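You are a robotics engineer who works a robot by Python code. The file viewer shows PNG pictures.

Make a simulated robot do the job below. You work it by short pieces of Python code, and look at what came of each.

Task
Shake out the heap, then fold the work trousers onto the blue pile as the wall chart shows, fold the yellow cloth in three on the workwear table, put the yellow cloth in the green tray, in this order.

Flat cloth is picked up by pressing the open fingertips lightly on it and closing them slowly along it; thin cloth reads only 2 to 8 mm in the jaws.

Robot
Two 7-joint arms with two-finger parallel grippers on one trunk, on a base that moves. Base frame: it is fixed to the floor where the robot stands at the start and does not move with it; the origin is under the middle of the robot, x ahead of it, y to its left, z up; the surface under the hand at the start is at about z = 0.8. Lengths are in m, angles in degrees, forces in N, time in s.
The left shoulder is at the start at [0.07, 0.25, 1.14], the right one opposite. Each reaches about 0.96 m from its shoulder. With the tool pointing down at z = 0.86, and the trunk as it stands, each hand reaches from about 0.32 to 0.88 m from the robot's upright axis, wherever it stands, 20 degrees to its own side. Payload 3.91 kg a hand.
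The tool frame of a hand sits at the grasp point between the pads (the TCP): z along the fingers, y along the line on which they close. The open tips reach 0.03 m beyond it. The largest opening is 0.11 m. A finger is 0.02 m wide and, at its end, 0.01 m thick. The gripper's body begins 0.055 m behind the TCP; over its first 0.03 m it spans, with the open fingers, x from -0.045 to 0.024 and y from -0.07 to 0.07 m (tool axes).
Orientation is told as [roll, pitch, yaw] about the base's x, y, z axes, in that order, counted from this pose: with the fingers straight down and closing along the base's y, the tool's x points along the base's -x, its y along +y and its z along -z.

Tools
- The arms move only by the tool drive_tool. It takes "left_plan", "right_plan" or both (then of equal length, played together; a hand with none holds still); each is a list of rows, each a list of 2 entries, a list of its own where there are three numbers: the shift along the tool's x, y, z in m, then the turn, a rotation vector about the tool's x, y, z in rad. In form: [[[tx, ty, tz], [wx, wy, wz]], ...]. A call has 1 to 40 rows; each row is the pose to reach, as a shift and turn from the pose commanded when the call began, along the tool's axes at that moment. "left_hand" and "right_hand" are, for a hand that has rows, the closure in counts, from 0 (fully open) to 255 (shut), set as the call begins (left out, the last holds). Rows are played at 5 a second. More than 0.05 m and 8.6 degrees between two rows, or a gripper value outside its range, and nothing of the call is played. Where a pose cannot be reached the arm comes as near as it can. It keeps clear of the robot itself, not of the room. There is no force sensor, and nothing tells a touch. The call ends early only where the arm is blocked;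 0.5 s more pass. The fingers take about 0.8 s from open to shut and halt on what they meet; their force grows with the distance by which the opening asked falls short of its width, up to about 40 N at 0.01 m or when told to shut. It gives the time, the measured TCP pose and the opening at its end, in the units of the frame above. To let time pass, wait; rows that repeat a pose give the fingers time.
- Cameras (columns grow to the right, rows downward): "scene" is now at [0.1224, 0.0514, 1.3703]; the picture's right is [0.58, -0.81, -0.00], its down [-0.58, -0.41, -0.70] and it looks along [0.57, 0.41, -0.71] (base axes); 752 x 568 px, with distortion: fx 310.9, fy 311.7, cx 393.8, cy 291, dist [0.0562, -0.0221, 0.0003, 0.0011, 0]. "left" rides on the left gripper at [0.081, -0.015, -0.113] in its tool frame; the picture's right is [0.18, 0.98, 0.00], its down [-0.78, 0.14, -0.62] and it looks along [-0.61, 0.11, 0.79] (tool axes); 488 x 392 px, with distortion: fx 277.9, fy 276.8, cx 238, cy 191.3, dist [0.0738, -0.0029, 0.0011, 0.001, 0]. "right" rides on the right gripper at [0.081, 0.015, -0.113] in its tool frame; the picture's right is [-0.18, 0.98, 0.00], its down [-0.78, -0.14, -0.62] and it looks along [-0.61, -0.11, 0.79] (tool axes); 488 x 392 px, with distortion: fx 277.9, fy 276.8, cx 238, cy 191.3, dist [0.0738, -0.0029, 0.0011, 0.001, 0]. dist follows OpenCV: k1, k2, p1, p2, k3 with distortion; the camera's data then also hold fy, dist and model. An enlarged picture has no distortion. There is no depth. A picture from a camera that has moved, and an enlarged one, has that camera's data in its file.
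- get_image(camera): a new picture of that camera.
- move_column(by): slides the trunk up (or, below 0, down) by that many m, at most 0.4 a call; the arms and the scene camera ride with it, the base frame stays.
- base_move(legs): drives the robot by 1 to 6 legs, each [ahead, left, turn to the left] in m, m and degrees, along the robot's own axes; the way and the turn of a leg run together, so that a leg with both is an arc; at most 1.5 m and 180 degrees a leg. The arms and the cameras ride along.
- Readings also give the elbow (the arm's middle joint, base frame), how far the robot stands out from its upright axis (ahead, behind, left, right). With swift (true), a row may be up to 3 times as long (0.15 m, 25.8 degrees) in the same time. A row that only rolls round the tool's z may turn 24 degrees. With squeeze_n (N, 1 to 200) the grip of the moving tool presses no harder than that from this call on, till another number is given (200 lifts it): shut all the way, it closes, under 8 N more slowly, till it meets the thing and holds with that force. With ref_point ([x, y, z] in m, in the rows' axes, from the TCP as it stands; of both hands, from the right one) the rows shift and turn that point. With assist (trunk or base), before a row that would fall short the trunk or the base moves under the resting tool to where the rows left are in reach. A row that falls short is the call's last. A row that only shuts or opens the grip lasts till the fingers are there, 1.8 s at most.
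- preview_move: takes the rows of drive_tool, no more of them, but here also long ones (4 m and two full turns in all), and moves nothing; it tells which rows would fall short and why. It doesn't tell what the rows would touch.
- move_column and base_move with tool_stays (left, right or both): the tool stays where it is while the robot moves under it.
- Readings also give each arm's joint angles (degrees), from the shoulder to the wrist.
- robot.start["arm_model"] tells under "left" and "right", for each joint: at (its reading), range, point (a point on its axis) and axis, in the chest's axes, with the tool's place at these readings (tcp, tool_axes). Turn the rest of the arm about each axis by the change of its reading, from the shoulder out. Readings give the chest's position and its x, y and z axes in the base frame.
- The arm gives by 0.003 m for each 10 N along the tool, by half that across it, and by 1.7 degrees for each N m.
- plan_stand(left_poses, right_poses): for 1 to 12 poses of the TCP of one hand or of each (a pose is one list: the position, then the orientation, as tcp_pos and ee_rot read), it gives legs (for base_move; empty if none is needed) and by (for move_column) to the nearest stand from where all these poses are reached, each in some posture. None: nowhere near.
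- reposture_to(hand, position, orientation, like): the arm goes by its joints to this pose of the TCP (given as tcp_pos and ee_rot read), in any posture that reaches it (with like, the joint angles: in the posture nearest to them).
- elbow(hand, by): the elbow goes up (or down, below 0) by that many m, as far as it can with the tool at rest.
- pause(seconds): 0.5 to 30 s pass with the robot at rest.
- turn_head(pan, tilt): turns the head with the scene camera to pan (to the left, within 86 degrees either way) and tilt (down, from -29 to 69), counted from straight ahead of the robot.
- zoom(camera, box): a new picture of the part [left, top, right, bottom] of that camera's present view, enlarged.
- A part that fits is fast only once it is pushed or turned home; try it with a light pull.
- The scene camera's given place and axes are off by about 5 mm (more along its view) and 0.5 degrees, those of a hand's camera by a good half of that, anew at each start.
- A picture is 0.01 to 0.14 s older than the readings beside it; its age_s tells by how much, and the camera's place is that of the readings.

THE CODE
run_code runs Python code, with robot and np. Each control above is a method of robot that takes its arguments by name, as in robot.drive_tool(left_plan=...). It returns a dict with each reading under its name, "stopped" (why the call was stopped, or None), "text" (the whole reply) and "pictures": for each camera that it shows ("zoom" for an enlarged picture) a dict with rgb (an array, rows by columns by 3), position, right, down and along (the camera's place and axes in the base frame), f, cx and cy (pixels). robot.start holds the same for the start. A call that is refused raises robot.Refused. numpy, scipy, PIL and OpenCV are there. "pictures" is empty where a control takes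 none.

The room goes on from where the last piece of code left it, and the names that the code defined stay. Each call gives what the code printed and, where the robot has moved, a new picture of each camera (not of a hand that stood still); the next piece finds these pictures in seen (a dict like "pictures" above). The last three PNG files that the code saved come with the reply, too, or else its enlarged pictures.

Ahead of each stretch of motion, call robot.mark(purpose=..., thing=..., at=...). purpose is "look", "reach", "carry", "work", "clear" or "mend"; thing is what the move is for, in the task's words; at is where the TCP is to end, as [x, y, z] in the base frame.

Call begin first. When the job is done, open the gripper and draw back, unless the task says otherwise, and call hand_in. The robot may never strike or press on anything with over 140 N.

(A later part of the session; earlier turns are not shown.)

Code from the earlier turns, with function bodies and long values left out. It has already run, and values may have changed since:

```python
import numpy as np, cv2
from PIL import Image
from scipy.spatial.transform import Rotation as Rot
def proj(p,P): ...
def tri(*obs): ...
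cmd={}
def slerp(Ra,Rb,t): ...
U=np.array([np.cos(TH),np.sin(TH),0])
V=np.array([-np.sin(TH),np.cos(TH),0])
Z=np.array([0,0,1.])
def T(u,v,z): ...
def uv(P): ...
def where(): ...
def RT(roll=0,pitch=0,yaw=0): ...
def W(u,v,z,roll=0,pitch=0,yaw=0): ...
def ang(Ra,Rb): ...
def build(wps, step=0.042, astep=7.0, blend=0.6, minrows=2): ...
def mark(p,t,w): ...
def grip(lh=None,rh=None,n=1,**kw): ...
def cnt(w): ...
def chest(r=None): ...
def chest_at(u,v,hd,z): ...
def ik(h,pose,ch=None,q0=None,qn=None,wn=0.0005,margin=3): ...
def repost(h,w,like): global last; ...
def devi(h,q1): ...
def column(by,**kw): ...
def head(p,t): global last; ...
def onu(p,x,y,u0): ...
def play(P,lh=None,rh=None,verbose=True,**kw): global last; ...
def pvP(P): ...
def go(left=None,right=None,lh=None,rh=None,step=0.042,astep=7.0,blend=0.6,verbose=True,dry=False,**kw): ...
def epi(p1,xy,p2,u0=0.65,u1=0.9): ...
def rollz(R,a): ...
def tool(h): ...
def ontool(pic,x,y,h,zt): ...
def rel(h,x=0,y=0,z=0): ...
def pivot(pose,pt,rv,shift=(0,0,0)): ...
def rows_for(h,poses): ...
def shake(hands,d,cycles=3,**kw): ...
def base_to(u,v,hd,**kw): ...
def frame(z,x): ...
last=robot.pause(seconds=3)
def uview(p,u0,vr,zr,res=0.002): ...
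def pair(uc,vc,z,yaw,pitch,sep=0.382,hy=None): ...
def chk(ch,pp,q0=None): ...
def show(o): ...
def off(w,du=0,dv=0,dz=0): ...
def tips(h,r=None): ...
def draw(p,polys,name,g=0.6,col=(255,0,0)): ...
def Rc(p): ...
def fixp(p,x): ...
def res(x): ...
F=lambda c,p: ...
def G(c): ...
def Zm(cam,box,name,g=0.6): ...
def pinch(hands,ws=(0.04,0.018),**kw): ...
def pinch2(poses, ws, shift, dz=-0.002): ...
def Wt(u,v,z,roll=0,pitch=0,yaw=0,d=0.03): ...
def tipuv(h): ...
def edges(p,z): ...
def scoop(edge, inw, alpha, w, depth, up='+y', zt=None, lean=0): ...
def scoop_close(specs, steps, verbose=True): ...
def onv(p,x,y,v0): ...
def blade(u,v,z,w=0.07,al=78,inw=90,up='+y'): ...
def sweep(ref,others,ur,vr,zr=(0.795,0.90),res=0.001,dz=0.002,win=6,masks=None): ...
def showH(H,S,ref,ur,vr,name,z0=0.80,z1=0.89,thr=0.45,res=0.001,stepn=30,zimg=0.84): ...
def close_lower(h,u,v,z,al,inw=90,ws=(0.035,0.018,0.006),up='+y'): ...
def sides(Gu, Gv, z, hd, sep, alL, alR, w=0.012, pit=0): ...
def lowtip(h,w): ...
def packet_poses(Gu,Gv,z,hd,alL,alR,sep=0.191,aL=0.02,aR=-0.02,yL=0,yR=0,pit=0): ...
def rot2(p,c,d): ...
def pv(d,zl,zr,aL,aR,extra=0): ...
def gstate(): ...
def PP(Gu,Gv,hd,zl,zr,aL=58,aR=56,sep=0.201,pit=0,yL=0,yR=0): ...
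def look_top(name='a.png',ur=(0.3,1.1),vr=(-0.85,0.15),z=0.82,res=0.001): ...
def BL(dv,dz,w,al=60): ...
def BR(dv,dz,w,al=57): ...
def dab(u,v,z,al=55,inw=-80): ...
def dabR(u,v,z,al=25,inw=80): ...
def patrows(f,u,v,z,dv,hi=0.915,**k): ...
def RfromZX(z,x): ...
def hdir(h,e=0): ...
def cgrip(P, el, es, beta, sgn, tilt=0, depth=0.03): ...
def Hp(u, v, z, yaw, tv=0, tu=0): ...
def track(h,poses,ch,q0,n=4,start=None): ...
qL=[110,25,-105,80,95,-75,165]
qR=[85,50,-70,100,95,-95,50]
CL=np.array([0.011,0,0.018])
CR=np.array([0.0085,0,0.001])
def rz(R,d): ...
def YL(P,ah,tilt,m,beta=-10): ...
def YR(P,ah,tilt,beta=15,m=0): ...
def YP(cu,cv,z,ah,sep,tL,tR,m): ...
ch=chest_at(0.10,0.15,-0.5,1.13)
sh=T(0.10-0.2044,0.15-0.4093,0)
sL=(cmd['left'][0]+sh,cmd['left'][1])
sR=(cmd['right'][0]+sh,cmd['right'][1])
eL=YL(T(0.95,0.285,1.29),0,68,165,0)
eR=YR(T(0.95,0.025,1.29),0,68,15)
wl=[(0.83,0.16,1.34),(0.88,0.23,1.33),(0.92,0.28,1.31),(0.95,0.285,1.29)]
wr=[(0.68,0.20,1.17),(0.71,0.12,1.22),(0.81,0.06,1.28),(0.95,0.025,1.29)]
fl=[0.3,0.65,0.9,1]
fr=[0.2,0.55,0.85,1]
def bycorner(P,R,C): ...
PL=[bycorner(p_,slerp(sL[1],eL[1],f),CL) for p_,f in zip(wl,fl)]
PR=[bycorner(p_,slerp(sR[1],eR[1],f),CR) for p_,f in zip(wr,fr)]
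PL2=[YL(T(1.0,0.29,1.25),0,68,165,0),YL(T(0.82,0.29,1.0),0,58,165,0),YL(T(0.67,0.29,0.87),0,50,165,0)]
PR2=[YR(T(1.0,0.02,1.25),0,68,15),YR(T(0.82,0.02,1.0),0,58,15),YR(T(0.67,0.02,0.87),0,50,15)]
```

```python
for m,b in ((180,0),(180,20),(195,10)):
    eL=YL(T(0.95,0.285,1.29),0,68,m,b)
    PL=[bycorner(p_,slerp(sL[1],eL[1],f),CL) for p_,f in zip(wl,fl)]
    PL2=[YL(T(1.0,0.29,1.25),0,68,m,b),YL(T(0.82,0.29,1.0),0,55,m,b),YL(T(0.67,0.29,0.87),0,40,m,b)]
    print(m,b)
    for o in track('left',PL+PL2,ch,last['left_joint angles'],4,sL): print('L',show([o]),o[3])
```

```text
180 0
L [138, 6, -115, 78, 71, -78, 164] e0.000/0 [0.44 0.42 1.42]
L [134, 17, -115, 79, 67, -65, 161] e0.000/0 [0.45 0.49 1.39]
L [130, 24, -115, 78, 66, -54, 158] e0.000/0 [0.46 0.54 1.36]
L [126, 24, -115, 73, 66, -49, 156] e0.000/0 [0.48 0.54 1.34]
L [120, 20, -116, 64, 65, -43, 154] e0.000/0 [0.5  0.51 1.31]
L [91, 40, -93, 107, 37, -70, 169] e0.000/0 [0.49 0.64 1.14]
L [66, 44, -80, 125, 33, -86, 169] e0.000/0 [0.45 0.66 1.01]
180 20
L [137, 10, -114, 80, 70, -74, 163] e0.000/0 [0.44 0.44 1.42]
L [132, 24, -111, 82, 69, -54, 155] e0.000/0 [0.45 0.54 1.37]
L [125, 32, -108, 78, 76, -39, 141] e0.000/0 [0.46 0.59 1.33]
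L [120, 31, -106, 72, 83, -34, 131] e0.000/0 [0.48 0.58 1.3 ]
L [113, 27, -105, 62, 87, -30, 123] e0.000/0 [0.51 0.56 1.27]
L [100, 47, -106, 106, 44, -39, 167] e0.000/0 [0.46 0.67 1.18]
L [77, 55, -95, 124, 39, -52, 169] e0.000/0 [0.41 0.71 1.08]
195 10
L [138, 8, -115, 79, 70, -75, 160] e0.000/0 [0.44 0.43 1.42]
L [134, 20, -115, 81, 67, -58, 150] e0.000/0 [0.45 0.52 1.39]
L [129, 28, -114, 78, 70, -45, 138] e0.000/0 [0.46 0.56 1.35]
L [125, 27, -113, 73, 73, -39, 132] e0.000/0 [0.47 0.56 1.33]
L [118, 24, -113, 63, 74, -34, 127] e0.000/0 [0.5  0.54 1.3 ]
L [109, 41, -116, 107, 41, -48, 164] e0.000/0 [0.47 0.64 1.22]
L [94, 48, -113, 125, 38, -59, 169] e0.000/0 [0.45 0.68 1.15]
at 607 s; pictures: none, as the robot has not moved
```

```python
mark('work','yellow cloth',eR)
base_to(0.10,0.15,-0.5)
sL,sR=cmd['left'],cmd['right']; print(uv(sL[0]+sL[1]@CL),uv(sR[0]+sR[1]@CR))
eL=YL(T(0.95,0.285,1.29),0,68,185,20)
PL=[bycorner(p_,slerp(sL[1],eL[1],f),CL) for p_,f in zip(wl,fl)]; PR=[bycorner(p_,slerp(sR[1],eR[1],f),CR) for p_,f in zip(wr,fr)]
P=build({'left':PL,'right':PR},0.03,6)
print('max corner distance',max(np.linalg.norm(a[0]+a[1]@CL-b[0]-b[1]@CR) for a,b in zip(P['left'],P['right'])))
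go(left=PL,right=PR,step=0.03,astep=6)
print(uv(last['left_elbow']),uv(last['right_elbow']))
zY=Zm('scene',(250,40,520,380),'a.png',0.8)
```

```text
[0.7816 0.137  1.3398] [0.742  0.2385 1.1016]
max corner distance 0.26
base uv [0.1048 0.1534] hd 0.1 chest z 1.131
  left uvz [0.9362 0.2958 1.2968] rpy(table) [-69.5   2.9  68.4] w 0.0018 q [121.0, 31.2, -105.7, 74.9, 81.3, -34.0, 128.9]
  right uvz [0.9439 0.0364 1.2919] rpy(table) [-68.9  -6.1 105.1] w 0.0019 q [101.8, 26.5, -73.1, 73.1, 57.2, -54.4, -47.6]
  err {'left': [-0.0019, -0.0056, 0.001], 'right': [-0.0031, 0.0034, 0.0007]} t 615.0
[0.4784 0.5928 1.3069] [ 0.5336 -0.2589  1.2095]
at 616 s; pictures: scene, right, left, a.png
```

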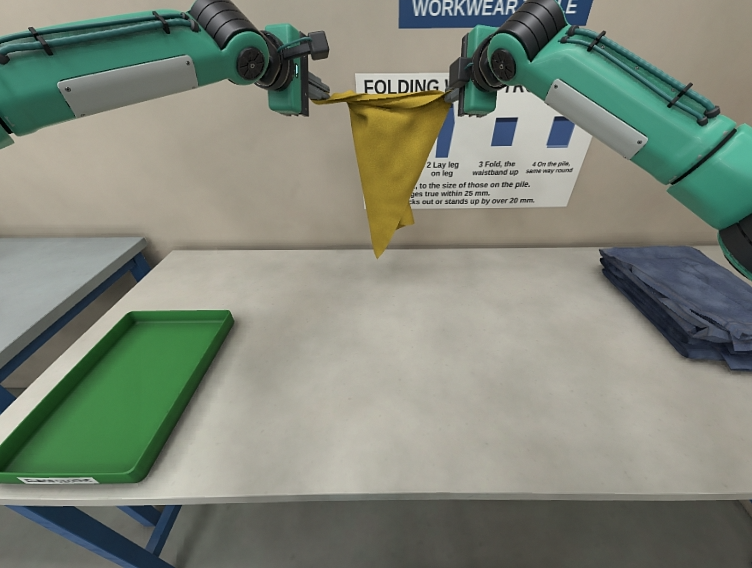

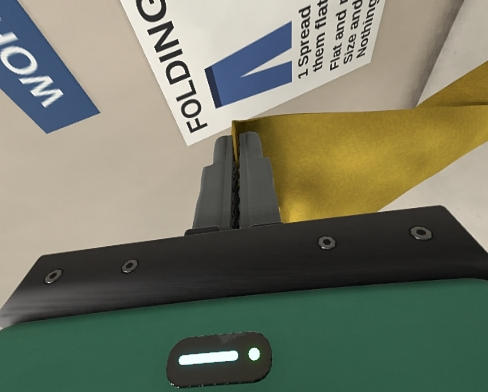

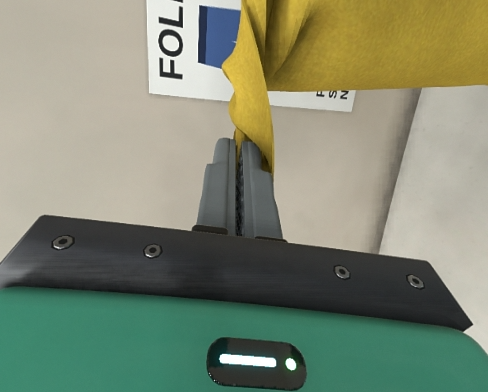

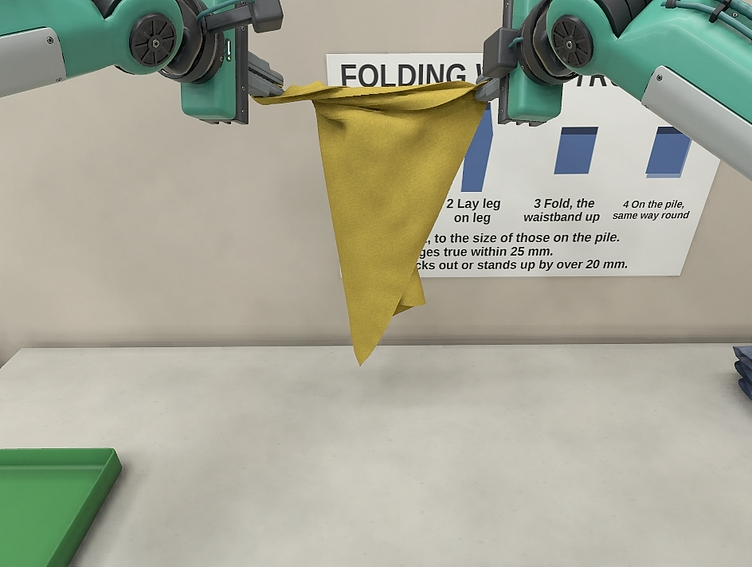

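```python
mark('mend','yellow cloth',cmd['left'])
go(left=[off(cmd['left'],0,-0.013,0)],right=[off(cmd['right'],0,0.012,0)])
zY=Zm('scene',(295,60,470,190),'a.png',0.8); Zm('left',(150,0,350,170),'b.png',0.8); Zm('scene',(300,70,380,130),'c.png',0.8)
```

```text
base uv [0.1048 0.1534] hd 0.1 chest z 1.1301
  left uvz [0.9362 0.287  1.2977] rpy(table) [-69.1   2.6  69.4] w 0.0018 q [122.0, 29.9, -107.2, 74.5, 80.6, -34.2, 131.1]
  right uvz [0.9462 0.0419 1.292 ] rpy(table) [-68.8  -5.9 103.9] w 0.0019 q [102.0, 25.3, -73.4, 72.3, 55.7, -55.2, -46.2]
  err {'left': [-0.0019, -0.0014, 0.0019], 'right': [-0.0008, -0.003, 0.0008]} t 617.5
at 619 s; pictures: scene, right, left, a.png, b.png, c.png
```

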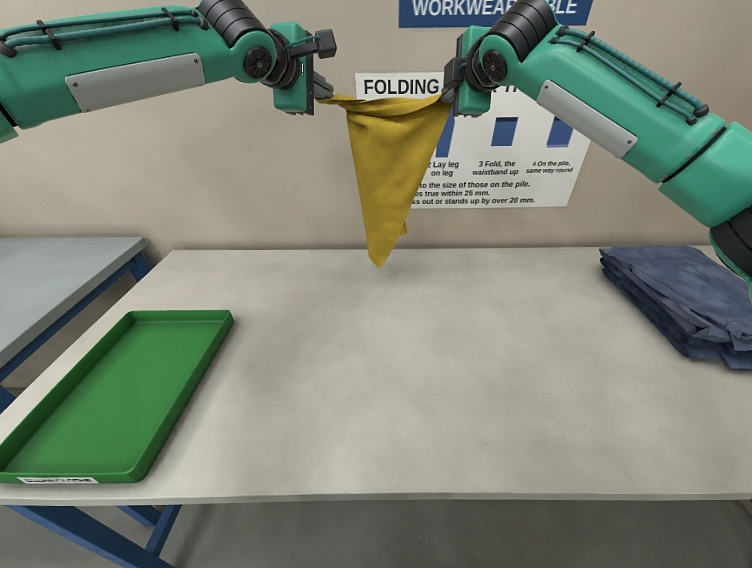

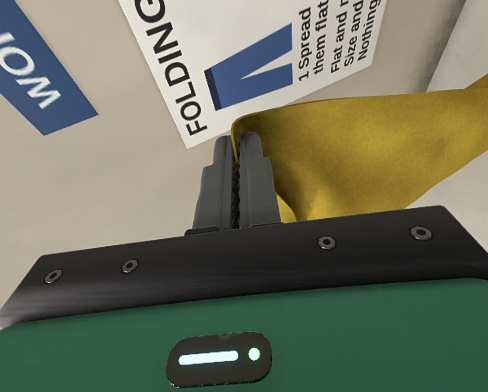

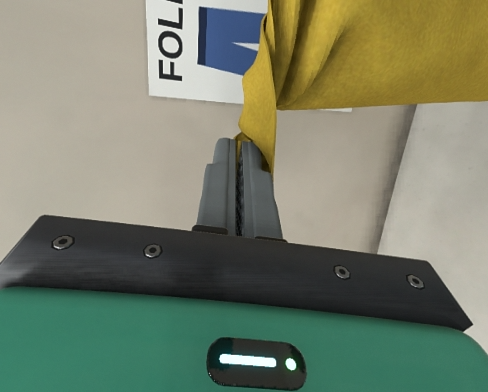

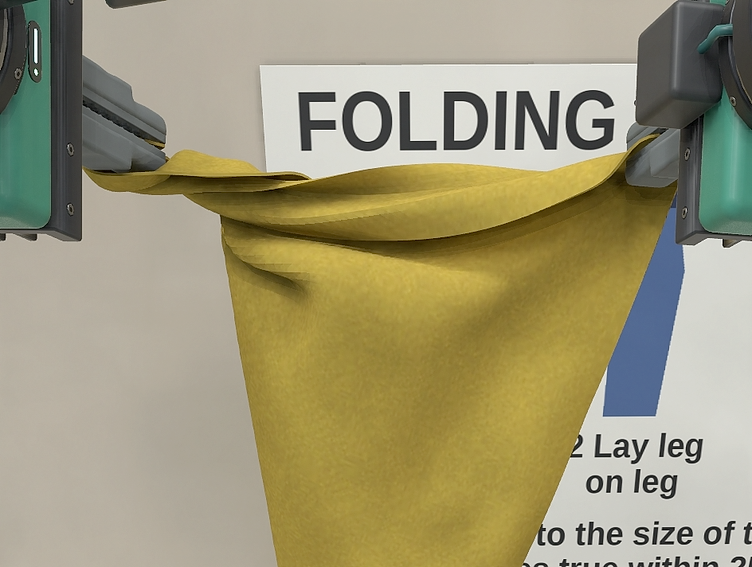

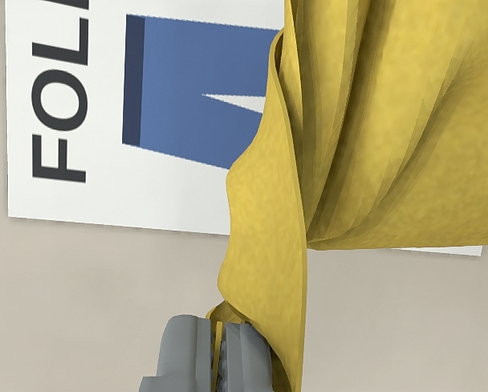

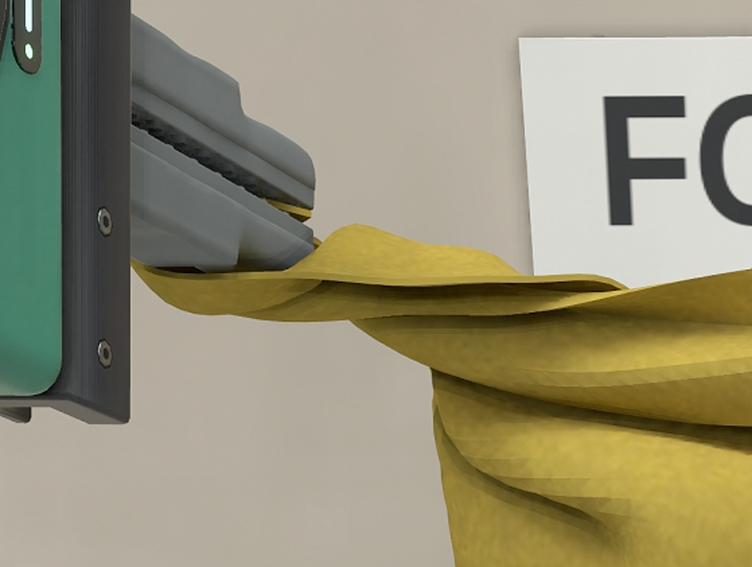

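```python
def Hc(h,u,v,z,yaw,tv=0,tu=0):
    R=Hp(u,v,z,yaw,tv,tu)[1]; return (T(u,v,z)-R@(CL if h=='left' else CR),R)
ch=chest()
for tv,tu in ((0,45),(-25,35),(-45,20),(-55,0),(-40,40)):
    res=[]
    for yaw in (110,125,140,155,170):
        o=track('left',[Hc('left',0.96,0.29,1.28,yaw,tv,tu)],ch,last['left_joint angles'],6,cmd['left'])[0]; res.append((yaw,o))
    print(tv,tu,' || '.join('%d %s z%.2f'%(y,show([o]),o[3][2]) for y,o in res[::2]))
for v_,tv,tu in ((0.2,0,45),(0.2,15,40),(0.15,-15,45),(0.2,-20,50)):
    o=track('right',[Hc('right',0.71,v_,1.28,15,tv,tu)],ch,last['right_joint angles'],6,cmd['right'])[0]; print('R',v_,tv,tu,show([o]),o[3])
```

```text
0 45 110 [123, 16, -109, 54, 94, -65, 149] e0.000/0 z1.34 || 140 [97, 11, -48, 55, 42, -91, 169] e0.000/0 z1.19 || 170 [89, -16, 13, 56, -21, -97, 169] e0.000/0 z1.14
-25 35 110 [118, 19, -99, 46, 112, -66, 145] e0.000/0 z1.31 || 140 [128, 16, -128, 47, 140, -57, 169] e0.000/0 z1.36 || 170 [115, 2, -135, 5, 161, -78, 169] e0.045/13 z1.29
-45 20 110 [111, 14, -87, 23, 128, -80, 133] e0.000/0 z1.27 || 140 [112, 15, -89, 27, 130, -78, 164] e0.000/0 z1.27 || 170 [111, 6, -115, 5, 161, -86, 169] e0.029/13 z1.27
-55 0 110 [108, 17, -87, 25, 145, -91, 131] e0.054/3 z1.25 || 140 [109, 17, -88, 25, 146, -91, 161] e0.051/3 z1.26 || 170 [108, 8, -105, 5, 161, -98, 169] e0.044/14 z1.25
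-40 40 110 [115, 27, -96, 56, 113, -53, 154] e0.000/0 z1.28 || 140 [131, 20, -134, 58, 155, -40, 169] e0.000/0 z1.37 || 170 [136, 24, -144, 67, 161, -31, 169] e0.065/25 z1.39
R 0.2 0 45 [103, 5, -60, 88, 55, -111, 53] e0.000/0 [ 0.56 -0.11  1.23]
R 0.2 15 40 [101, 8, -57, 90, 62, -104, 61] e0.000/0 [ 0.56 -0.14  1.22]
R 0.15 -15 45 [111, 10, -72, 90, 62, -112, 46] e0.000/0 [ 0.54 -0.15  1.28]
R 0.2 -20 50 [112, 4, -75, 86, 56, -112, 44] e0.000/0 [ 0.54 -0.11  1.29]
at 619 s; pictures: none, as the robot has not moved
```

```python
sL,sR=cmd['left'],cmd['right']; c0=uv(sL[0]+sL[1]@CL); print(c0,uv(sR[0]+sR[1]@CR))
eL=Hc('left',0.955,0.28,1.28,135,-28,38); eR=Hc('right',0.73,0.205,1.28,18,10,42)
PL=[];PR=[]
for f in (0.25,0.5,0.75,1):
    a_=np.radians(270-72*f); c=c0+(np.array([0.955,0.28,1.28])-c0)*f
    PL.append(bycorner(c,slerp(sL[1],eL[1],f),CL)); PR.append(bycorner(c+0.232*np.array([np.cos(a_),np.sin(a_),0]),slerp(sR[1],eR[1],f),CR))
go(left=PL,right=PR,step=0.04,astep=7)
zY=Zm('scene',(250,40,520,380),'a.png',0.8)
```

```text
[0.95  0.272 1.29 ] [0.95  0.037 1.29 ]
base uv [0.1048 0.1534] hd 0.1 chest z 1.13
  left uvz [0.9368 0.2895 1.2862] rpy(table) [ -4.9  45.7 142.6] w 0.0018 q [127.3, 19.7, -119.5, 55.1, 127.9, -52.5, 173.4]
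  right uvz [0.7373 0.2071 1.2878] rpy(table) [ -2.8 -43.1  15.2] w 0.0019 q [102.7, 6.9, -59.5, 86.0, 59.3, -103.6, 54.2]
  err {'left': [-0.001, -0.0017, 0.0016], 'right': [-0.0024, -0.0027, 0.0013]} t 622.6
at 623 s; pictures: scene, right, left, a.png
```

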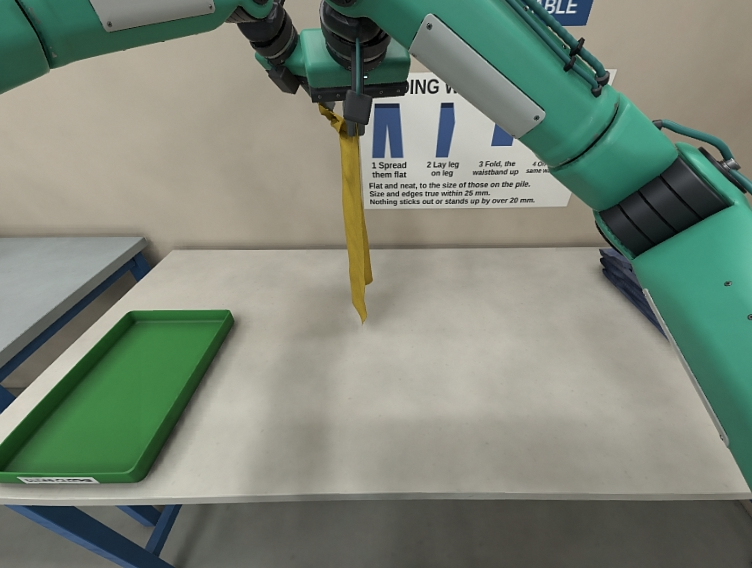

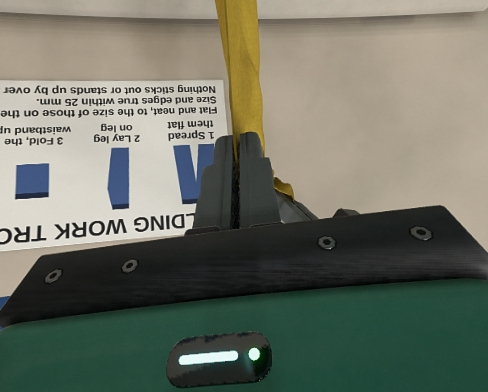

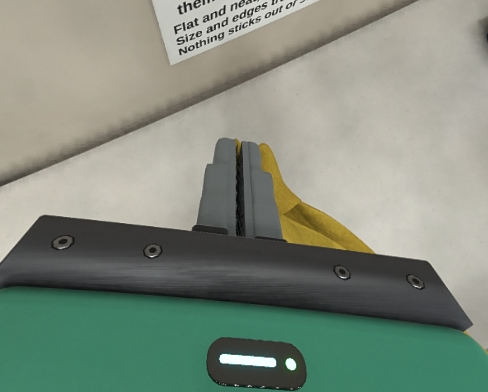

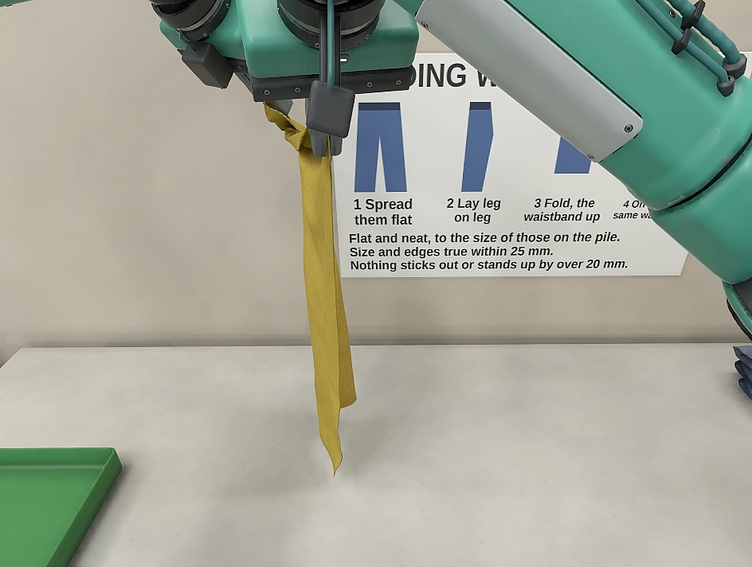

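```python
Zm('scene',(305,90,375,160),'a.png',0.7); Zm('left',(230,120,400,270),'b.png',0.7); Zm('right',(180,0,340,230),'c.png',0.7)
```

```text
at 624 s; pictures: a.png, b.png, c.png
```

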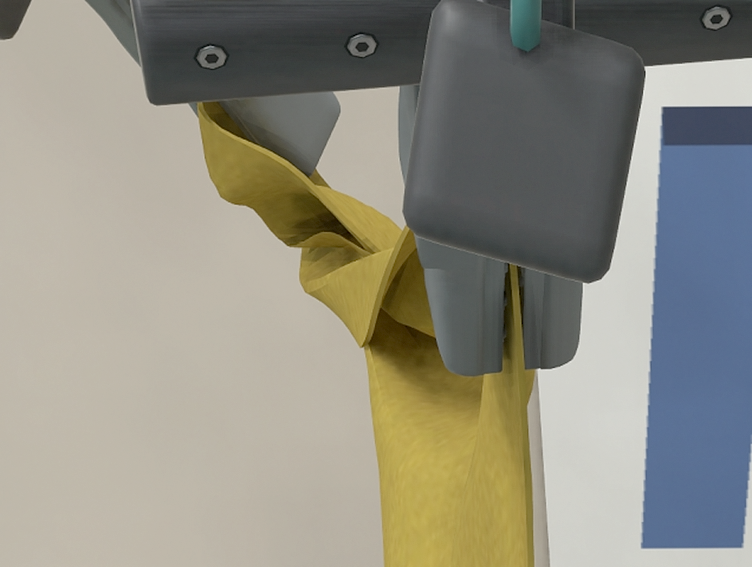

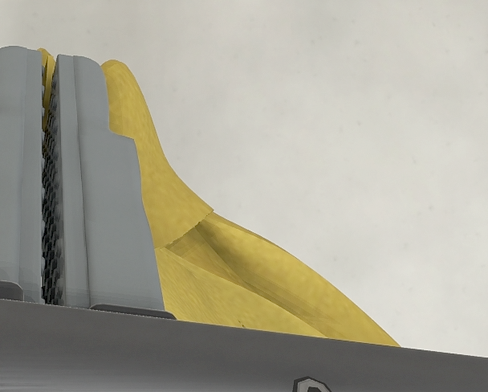

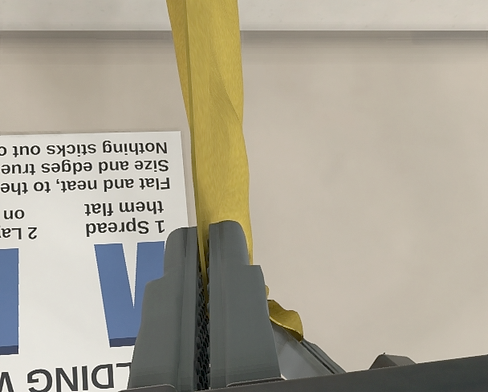

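```python
cR=uv(cmd['right'][0]+cmd['right'][1]@CR)
l1=Hc('left',0.90,0.30,1.17,120,-30,35); r1=Hc('right',0.75,0.19,1.31,25,10,42)
print(np.linalg.norm(np.array([0.90,0.30,1.17])-[0.75,0.19,1.31]))
l2=Hc('left',0.93,0.40,1.20,80,-35,25); r2=Hc('right',0.80,0.12,1.33,55,10,45)
l3=W(0.84,0.46,1.08,-70,-20,0); r3=Hc('right',0.86,0.08,1.33,88,10,48)
for o in track('left',[l1,l2,l3],chest(),last['left_joint angles'],5,cmd['left']): print('L',show([o]),o[3])
for o in track('right',[r1,r2,r3],chest(),last['right_joint angles'],5,cmd['right']): print('R',show([o]),o[3])
mark('mend','yellow cloth',l1)
go(left=[l1],right=[r1],step=0.035,verbose=False)
grip(lh=cnt(0.04))
zY=Zm('scene',(250,40,520,380),'a.png',0.8)
```

```text
0.2328089345364564
L [129, 30, -128, 78, 127, -38, 163] e0.000/0 [0.46 0.59 1.34]
L [117, 33, -110, 51, 135, -65, 101] e0.000/0 [0.49 0.6  1.28]
L [84, 49, -78, 61, 152, -74, -10] e0.000/0 [0.45 0.69 1.11]
R [106, 7, -60, 80, 61, -102, 42] e0.000/0 [ 0.56 -0.13  1.25]
R [108, 14, -63, 76, 63, -95, 5] e0.000/0 [ 0.55 -0.18  1.26]
R [109, 16, -68, 70, 63, -86, -34] e0.000/0 [ 0.54 -0.19  1.26]
base uv [0.1048 0.1534] hd 0.1 chest z 1.1285
  left uvz [0.8858 0.3115 1.1763] rpy(table) [-14.1  43.  123.7] w 0.04 q [127.1, 31.2, -123.8, 78.4, 121.9, -40.6, 166.5]
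  right uvz [0.7533 0.1904 1.3169] rpy(table) [ -9.3 -42.1  24.5] w 0.0019 q [105.8, 7.4, -59.1, 80.7, 61.1, -102.9, 43.1]
  err {'left': [0.0006, -0.0025, 0.001]} t 626.8
at 628 s; pictures: scene, right, left, a.png
```

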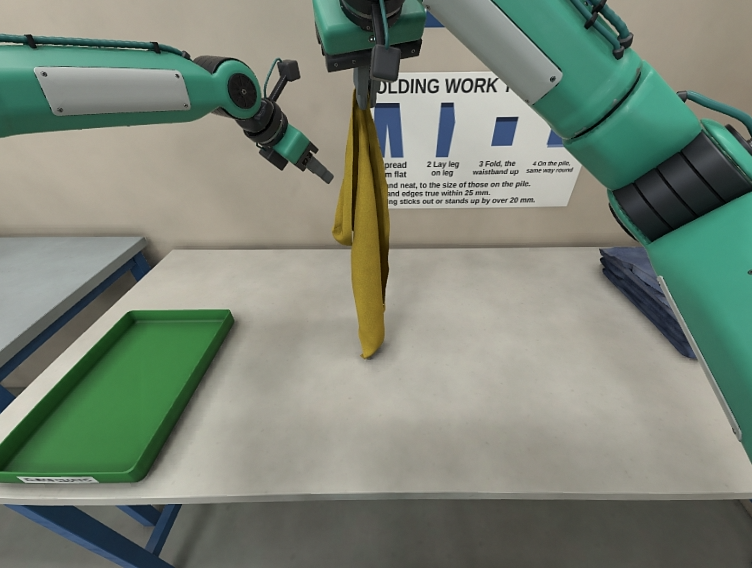

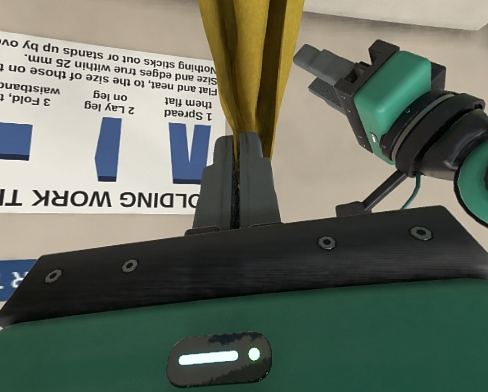

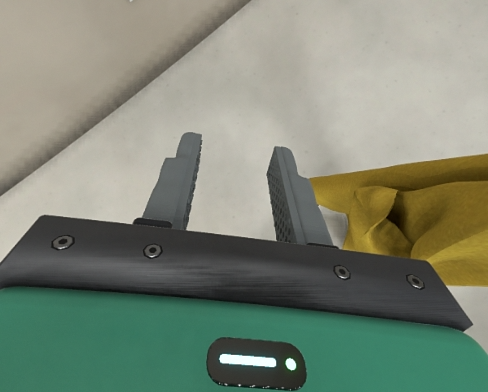

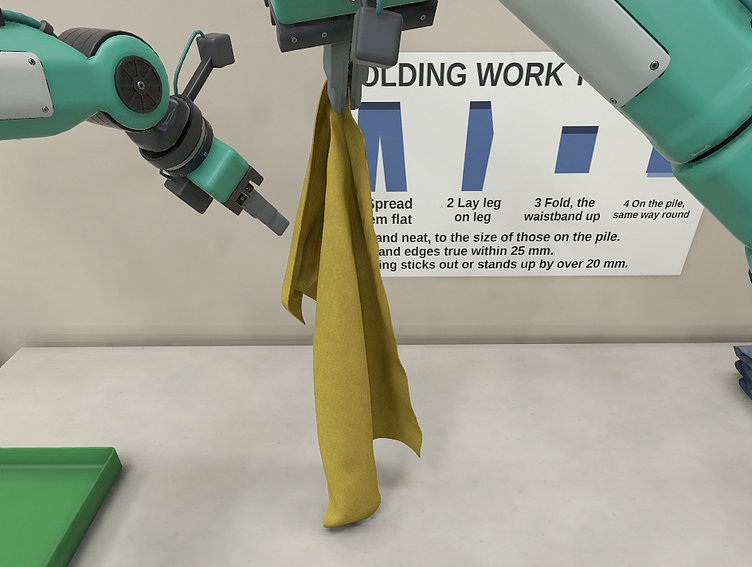

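```python
for u_ in (0.72,0.76,0.80,0.84):
    P=onu(zY,303,322,u_); print(P.round(3),np.linalg.norm(P-[0.75,0.19,1.31]).round(3))
r2=Hc('right',0.89,0.17,1.345,25,10,46)
def cgripL(P,hd,beta): return cgrip(P,hdir(hd),Z,beta,1)
pre=cgripL(T(0.775,0.235,1.03),-5,18)
mid=(T(0.80,0.44,1.12),slerp(cmd['left'][1],pre[1],0.45)); mid2=(T(0.745,0.34,1.05),slerp(cmd['left'][1],pre[1],0.85))
print('turn',ang(cmd['left'][1],pre[1]))
for o in track('left',[mid,mid2,pre],chest(),last['left_joint angles'],5,cmd['left']): print('L',show([o]),o[3])
for o in track('right',[r2],chest(),last['right_joint angles'],5,cmd['right']): print('R',show([o]),o[3])
```

```text
[0.72  0.241 1.113] 0.205
[0.76  0.249 1.092] 0.226
[0.8   0.256 1.071] 0.253
[0.84  0.263 1.049] 0.285
turn 160.74004119747246
L [129, 48, -128, 113, 44, -59, 167] e0.000/0 [0.4  0.69 1.29]
L [119, 28, -144, 123, -5, -94, 158] e0.000/0 [0.5  0.58 1.29]
L [111, 13, -144, 115, -13, -102, 141] e0.000/0 [0.55 0.48 1.25]
R [110, -1, -61, 46, 57, -86, 22] e0.000/0 [ 0.55 -0.08  1.28]
at 628 s; pictures: none, as the robot has not moved
```

```python
pre=cgripL(T(0.84,0.245,1.055),-5,18)
m1=Hc('left',0.87,0.42,1.16,60,-30,45); m2=Hc('left',0.83,0.36,1.09,5,-25,70)
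for o in track('left',[m1,m2,pre],chest(),last['left_joint angles'],6,cmd['left']): print('L',show([o]),o[3])
print(ang(cmd['left'][1],m1[1]),ang(m1[1],m2[1]),ang(m2[1],pre[1]))
go(left=[m1,m2,pre],right=[(cmd['right'][0]+(r2[0]-cmd['right'][0])*f,slerp(cmd['right'][1],r2[1],f)) for f in (0.5,0.9,1)],dry=True)
```

```text
L [127, 49, -122, 89, 105, -36, 110] e0.000/0 [0.41 0.69 1.29]
L [123, 46, -126, 113, 24, -45, 130] e0.000/0 [0.43 0.68 1.27]
L [105, 23, -131, 106, -21, -87, 131] e0.000/0 [0.54 0.55 1.21]
60.75101305058632 63.972768939330116 47.6006288738458
every row is in reach
at 631 s; pictures: scene
```

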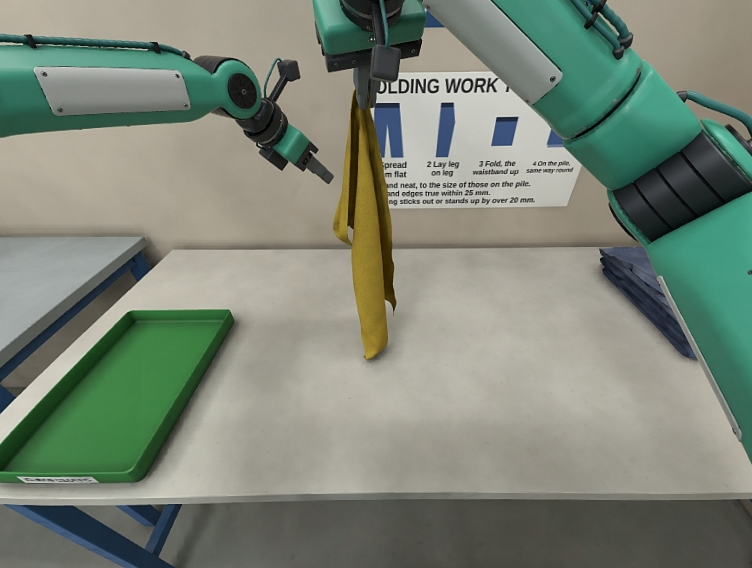

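```python
pre=cgripL(T(0.84,0.265,1.055),-8,18)
mark('reach','yellow cloth',T(0.96,0.24,1.10))
go(left=[m1,m2,pre],right=[(cmd['right'][0]+(r2[0]-cmd['right'][0])*f,slerp(cmd['right'][1],r2[1],f)) for f in (0.5,0.9,1)],lh=cnt(0.035),step=0.035,astep=7)
robot.pause(seconds=1.0)
zY=Zm('scene',(290,60,450,300),'a.png',0.8); pl=G('left')
Image.fromarray(np.rot90(pl['rgb'],2)).resize((976,784)).save('b.png')
```

```text
base uv [0.1048 0.1534] hd 0.1 chest z 1.1301
  left uvz [0.8112 0.2677 1.0461] rpy(table) [-179.7  -72.   171.8] w 0.0348 q [98.4, 31.7, -122.7, 108.0, -29.4, -79.9, 125.4]
  right uvz [0.8933 0.1701 1.3521] rpy(table) [-11.5 -45.5  25.6] w 0.0019 q [110.2, 0.4, -61.4, 48.3, 57.5, -86.7, 22.6]
  err {'left': [-0.0006, -0.0013, 0.0004], 'right': [-0.0013, -0.0024, 0.0003]} t 637.0
at 638 s; pictures: scene, right, left, a.png, b.png
```

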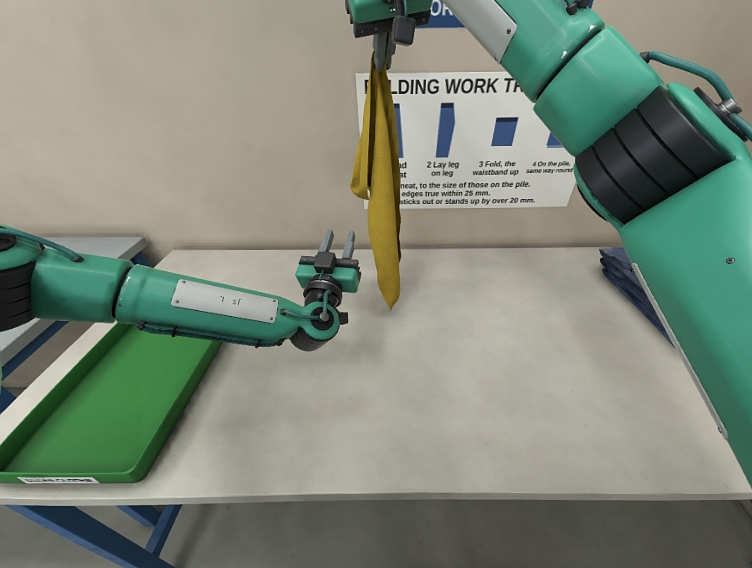

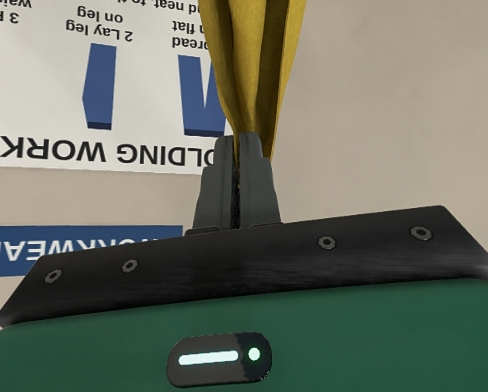

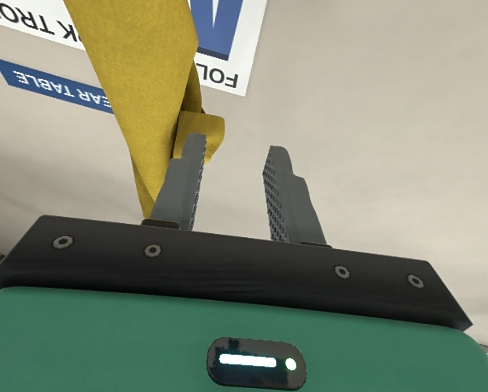

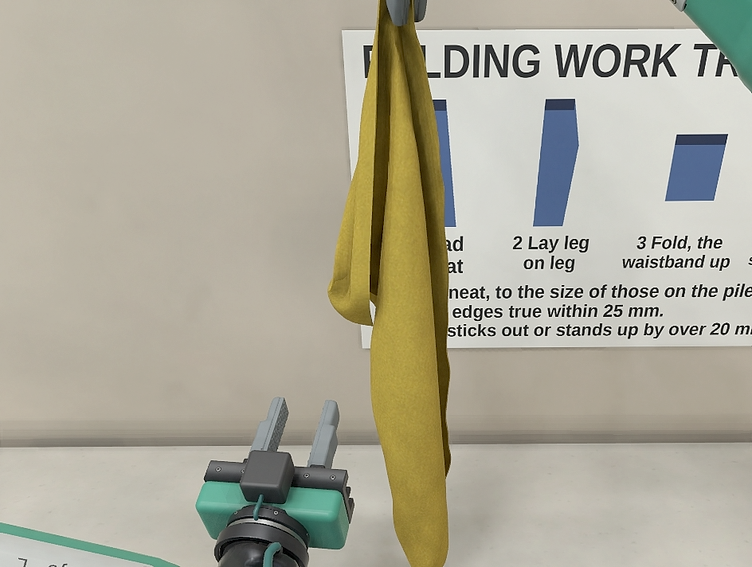

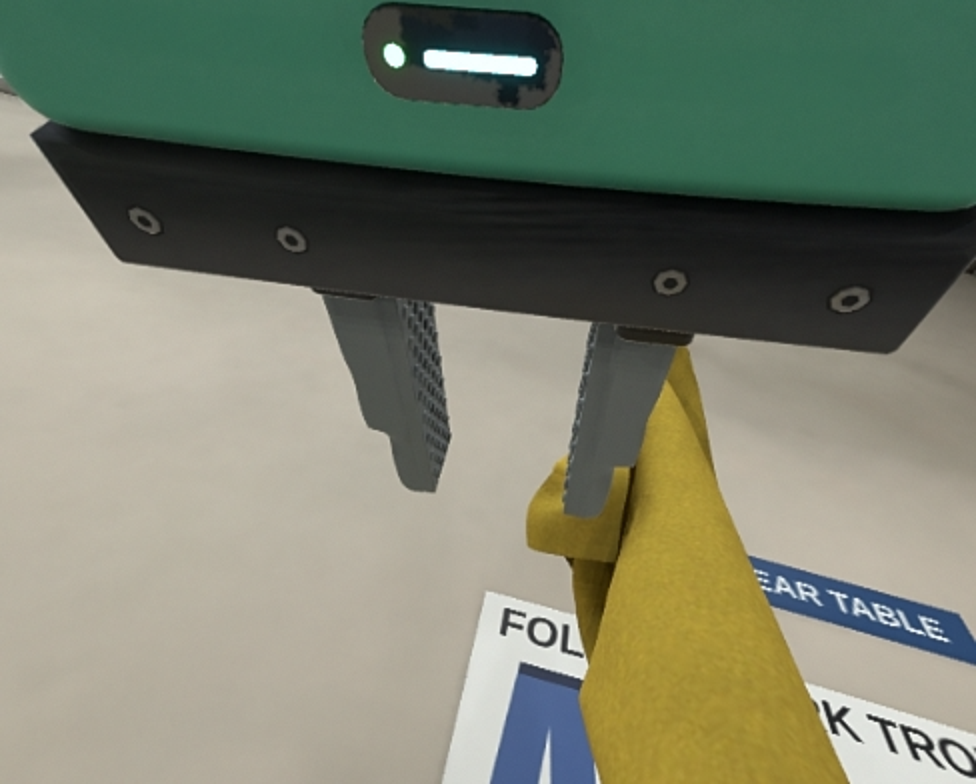

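```python
zY=Zm('scene',(340,130,400,215),'a.png',0.7); zl=Zm('left',(160,85,250,175),None)
Image.fromarray(np.rot90(np.clip((zl['rgb']/255.)**0.7*255,0,255).astype(np.uint8),2)).save('b.png'); Zm('right',(180,0,320,150),'c.png',0.7)
```

```text
at 638 s; pictures: a.png, b.png, c.png
```

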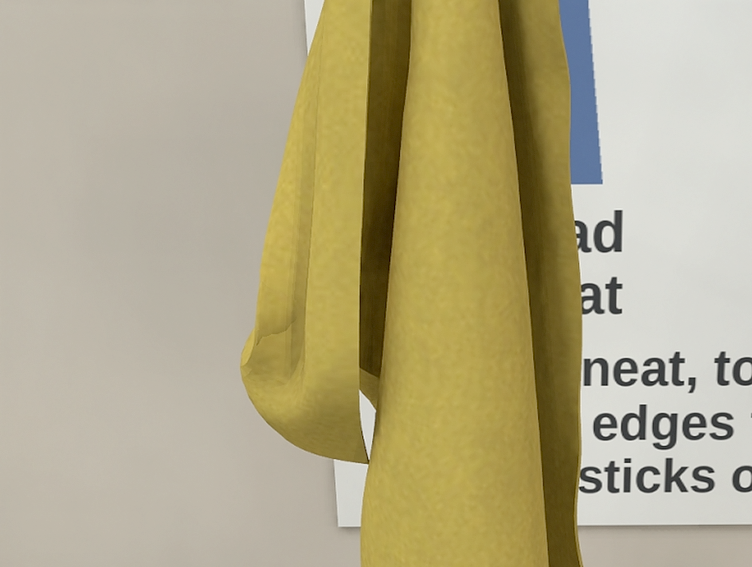

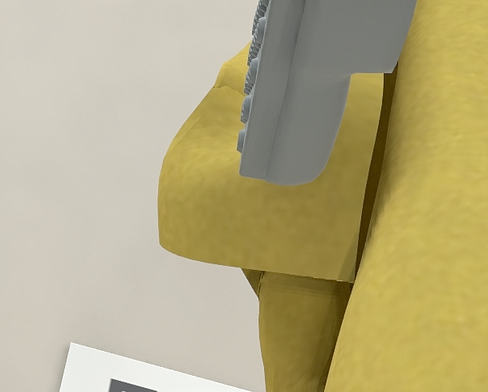

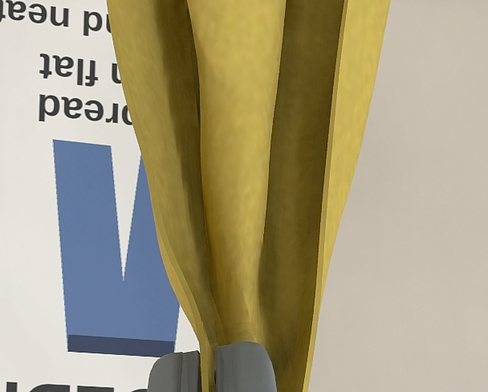

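```python
def rot180(x,y): return 487-x,391-y
X,e=tri((zY,368,463),(zl,*rot180(354,281))); print('corner',uv(X).round(4),e)
def edge_match(pa,px,pb,poly,ur=(0.80,1.05)):
    best=None; poly=np.array(poly,float)
    for u_ in np.arange(ur[0],ur[1],0.001):
        P=onu(pa,px[0],px[1],u_); q=proj(pb,T(*P)[None])[0]
        for a_,b_ in zip(poly[:-1],poly[1:]):
            t=np.clip((q-a_)@(b_-a_)/((b_-a_)@(b_-a_)),0,1); d=np.linalg.norm(q-a_-t*(b_-a_))
            if best is None or d<best[0]: best=(d,P)
    return best
hem=[rot180(*p_) for p_ in [(354,281),(300,276),(240,267),(190,256),(162,243)]]
for px in [(340,459),(305,449),(275,428),(252,398)]:
    d,P=edge_match(zY,px,zl,hem); print(px,P.round(4),round(d,1))
print('main pleat left silhouette', [onu(zY,368,480,u_).round(3) for u_ in (0.84,0.88)], [proj(zl,T(*onu(zY,368,480,u_))[None]).round(0) for u_ in (0.82,0.84,0.86,0.88,0.9)])
```

```text
corner [0.9097 0.2085 1.0997] [0.0005828516225907694, 0.000582851622590974]
(340, 459) [0.912  0.2171 1.1   ] 0.1
(305, 449) [0.916  0.2286 1.1018] 0.8
(275, 428) [0.922  0.2385 1.1065] 1.7
(252, 398) [0.929  0.246  1.1138] 3.4
main pleat left silhouette [array([0.84 , 0.203, 1.123]), array([0.88 , 0.206, 1.106])] [array([[-71., 565.]]), array([[-23., 449.]]), array([[ 23., 339.]]), array([[ 67., 233.]]), array([[109., 132.]])]
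at 638 s; pictures: none, as the robot has not moved
```

```python
zY=Zm('scene',(340,60,410,210),'a.png',0.7); zr=Zm('right',(190,0,330,170),'b.png',0.7)
print(uv(zr['position']))
```

```text
[0.7599 0.1441 1.3701]
at 638 s; pictures: a.png, b.png
```

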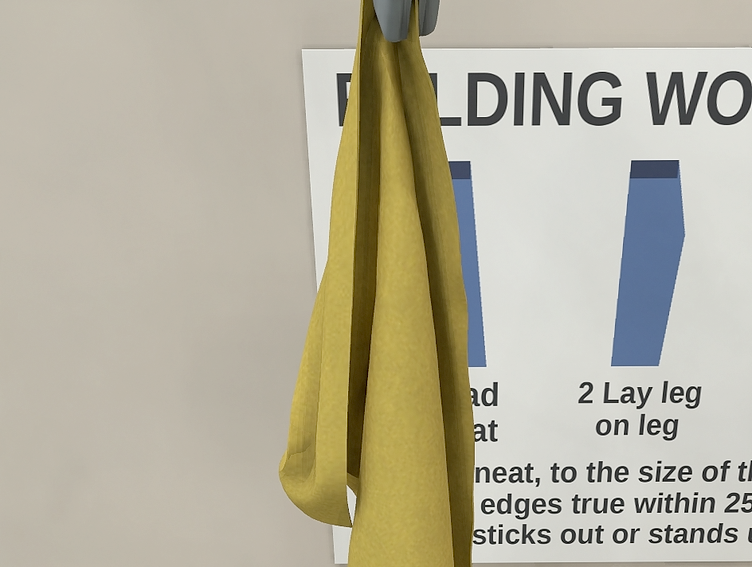

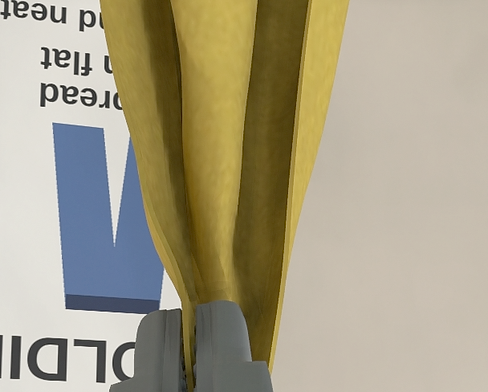

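```python
ed=[rot180(*p_) for p_ in [(354,281),(358,240),(366,190),(377,130),(384,75)]]
for px in [(348,470),(347,430),(348,390),(350,340)]:
    d,P=edge_match(zY,px,zl,ed,(0.86,0.98)); print('L',px,P.round(4),round(d,1))
ed=[(279,300),(287,220),(295,130),(304,20)]
for px in [(358,100),(356,160),(354,220),(352,280)]:
    d,P=edge_match(zY,px,zr,ed,(0.86,0.98)); print('R',px,P.round(4),round(d,1))
for px in [(377,250),(372,320),(362,400)]: print('pleat sil',onu(zY,*px,0.90).round(3))
```

```text
L (348, 470) [0.898  0.2075 1.1358] 0.1
L (347, 430) [0.902  0.2072 1.1556] 11.3
L (348, 390) [0.914  0.2064 1.1725] 26.5
L (350, 340) [0.93   0.2052 1.1932] 41.2
R (358, 100) [0.912  0.1946 1.3018] 0.4
R (356, 160) [0.912  0.1968 1.2779] 0.4
R (354, 220) [0.912  0.199  1.2526] 0.3
R (352, 280) [0.942  0.2034 1.2196] 23.8
pleat sil [0.9   0.188 1.242]
pleat sil [0.9   0.192 1.21 ]
pleat sil [0.9   0.198 1.172]
at 638 s; pictures: none, as the robot has not moved
```

```python
e1=cgripL(T(0.931,0.210,1.218),2,12); e0=cgripL(T(0.875,0.212,1.205),2,12)
for o in track('left',[e0,e1,cgripL(T(0.931,0.214,1.118),4,18)],chest(),last['left_joint angles'],4,cmd['left']): print(show([o]),o[3])
go(left=[e0,e1],lh=cnt(0.026),step=0.025,blend=0.2)
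zY=Zm('scene',(335,110,410,215),'a.png',0.7); zl=Zm('left',(160,30,310,230),None)
Image.fromarray(np.rot90(np.clip((zl['rgb']/255.)**0.7*255,0,255).astype(np.uint8),2)).save('b.png')
```

```text
[111, 23, -112, 101, 0, -79, 109] e0.000/0 [0.53 0.54 1.26]
[110, 20, -111, 90, 1, -70, 109] e0.000/0 [0.54 0.52 1.25]
[100, 17, -116, 87, -13, -79, 118] e0.000/0 [0.56 0.5  1.19]
base uv [0.1048 0.1534] hd 0.1 chest z 1.1314
  left uvz [0.9016 0.2077 1.2114] rpy(table) [-179.7  -77.9 -178.4] w 0.0259 q [109.3, 19.9, -110.3, 90.1, 0.4, -71.0, 108.5]
  right uvz [0.8933 0.1697 1.3521] rpy(table) [-11.4 -45.5  25.6] w 0.0019 q [110.1, 0.6, -61.4, 48.6, 57.5, -86.8, 22.7]
  err {'left': [-0.0001, -0.0013, -0.0004]} t 640.8
at 642 s; pictures: scene, left, a.png, b.png
```

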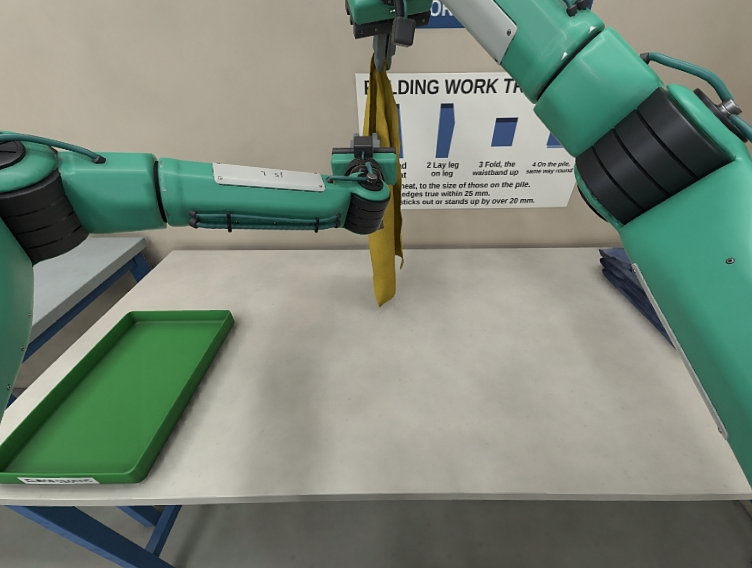

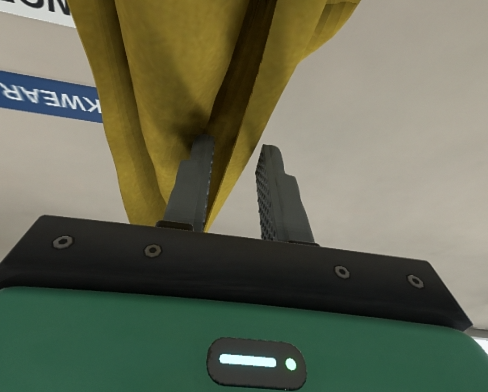

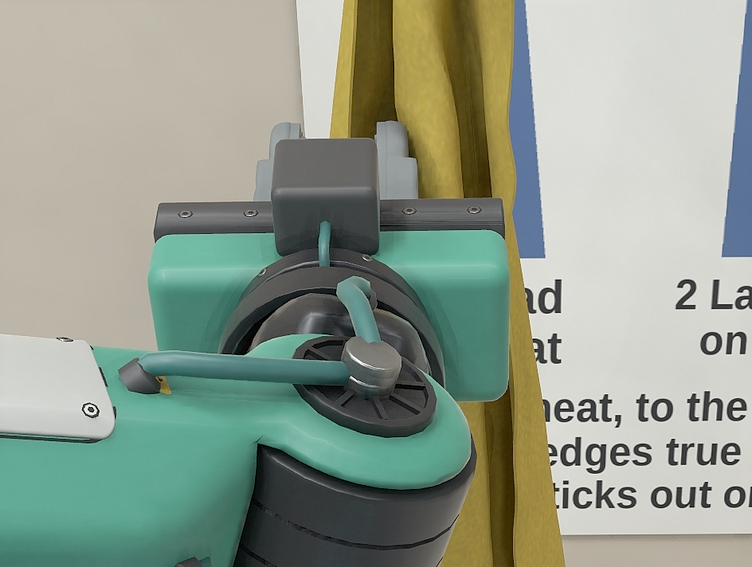

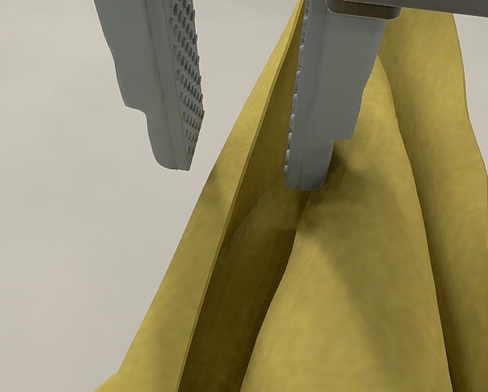

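```python
ed=[rot180(*p_) for p_ in [(303,5),(275,90),(245,180),(215,265),(180,390)]]
tp,R=cmd['left']
for px in [(350,135),(351,100),(353,50)]:
    d,P=edge_match(zY,px,zl,ed,(0.88,1.02)); print('L',px,P.round(4),round(d,1),(R.T@(T(*P)-tp)).round(4))
zr=Zm('right',(170,0,330,170),'b.png',0.7)
pl=G('left'); Image.fromarray(np.rot90(np.clip((pl['rgb']/255.)**0.7*255,0,255).astype(np.uint8),2)).resize((976,784)).save('a.png')
```

```text
L (350, 135) [0.926  0.2039 1.2234] 0.1 [-0.0064 -0.0059  0.026 ]
L (351, 100) [0.926  0.2029 1.2348] 0.1 [-0.0176 -0.0069  0.0284]
L (353, 50) [0.925  0.2013 1.2508] 0.0 [-0.0334 -0.0085  0.0307]
at 646 s; pictures: b.png, a.png
```

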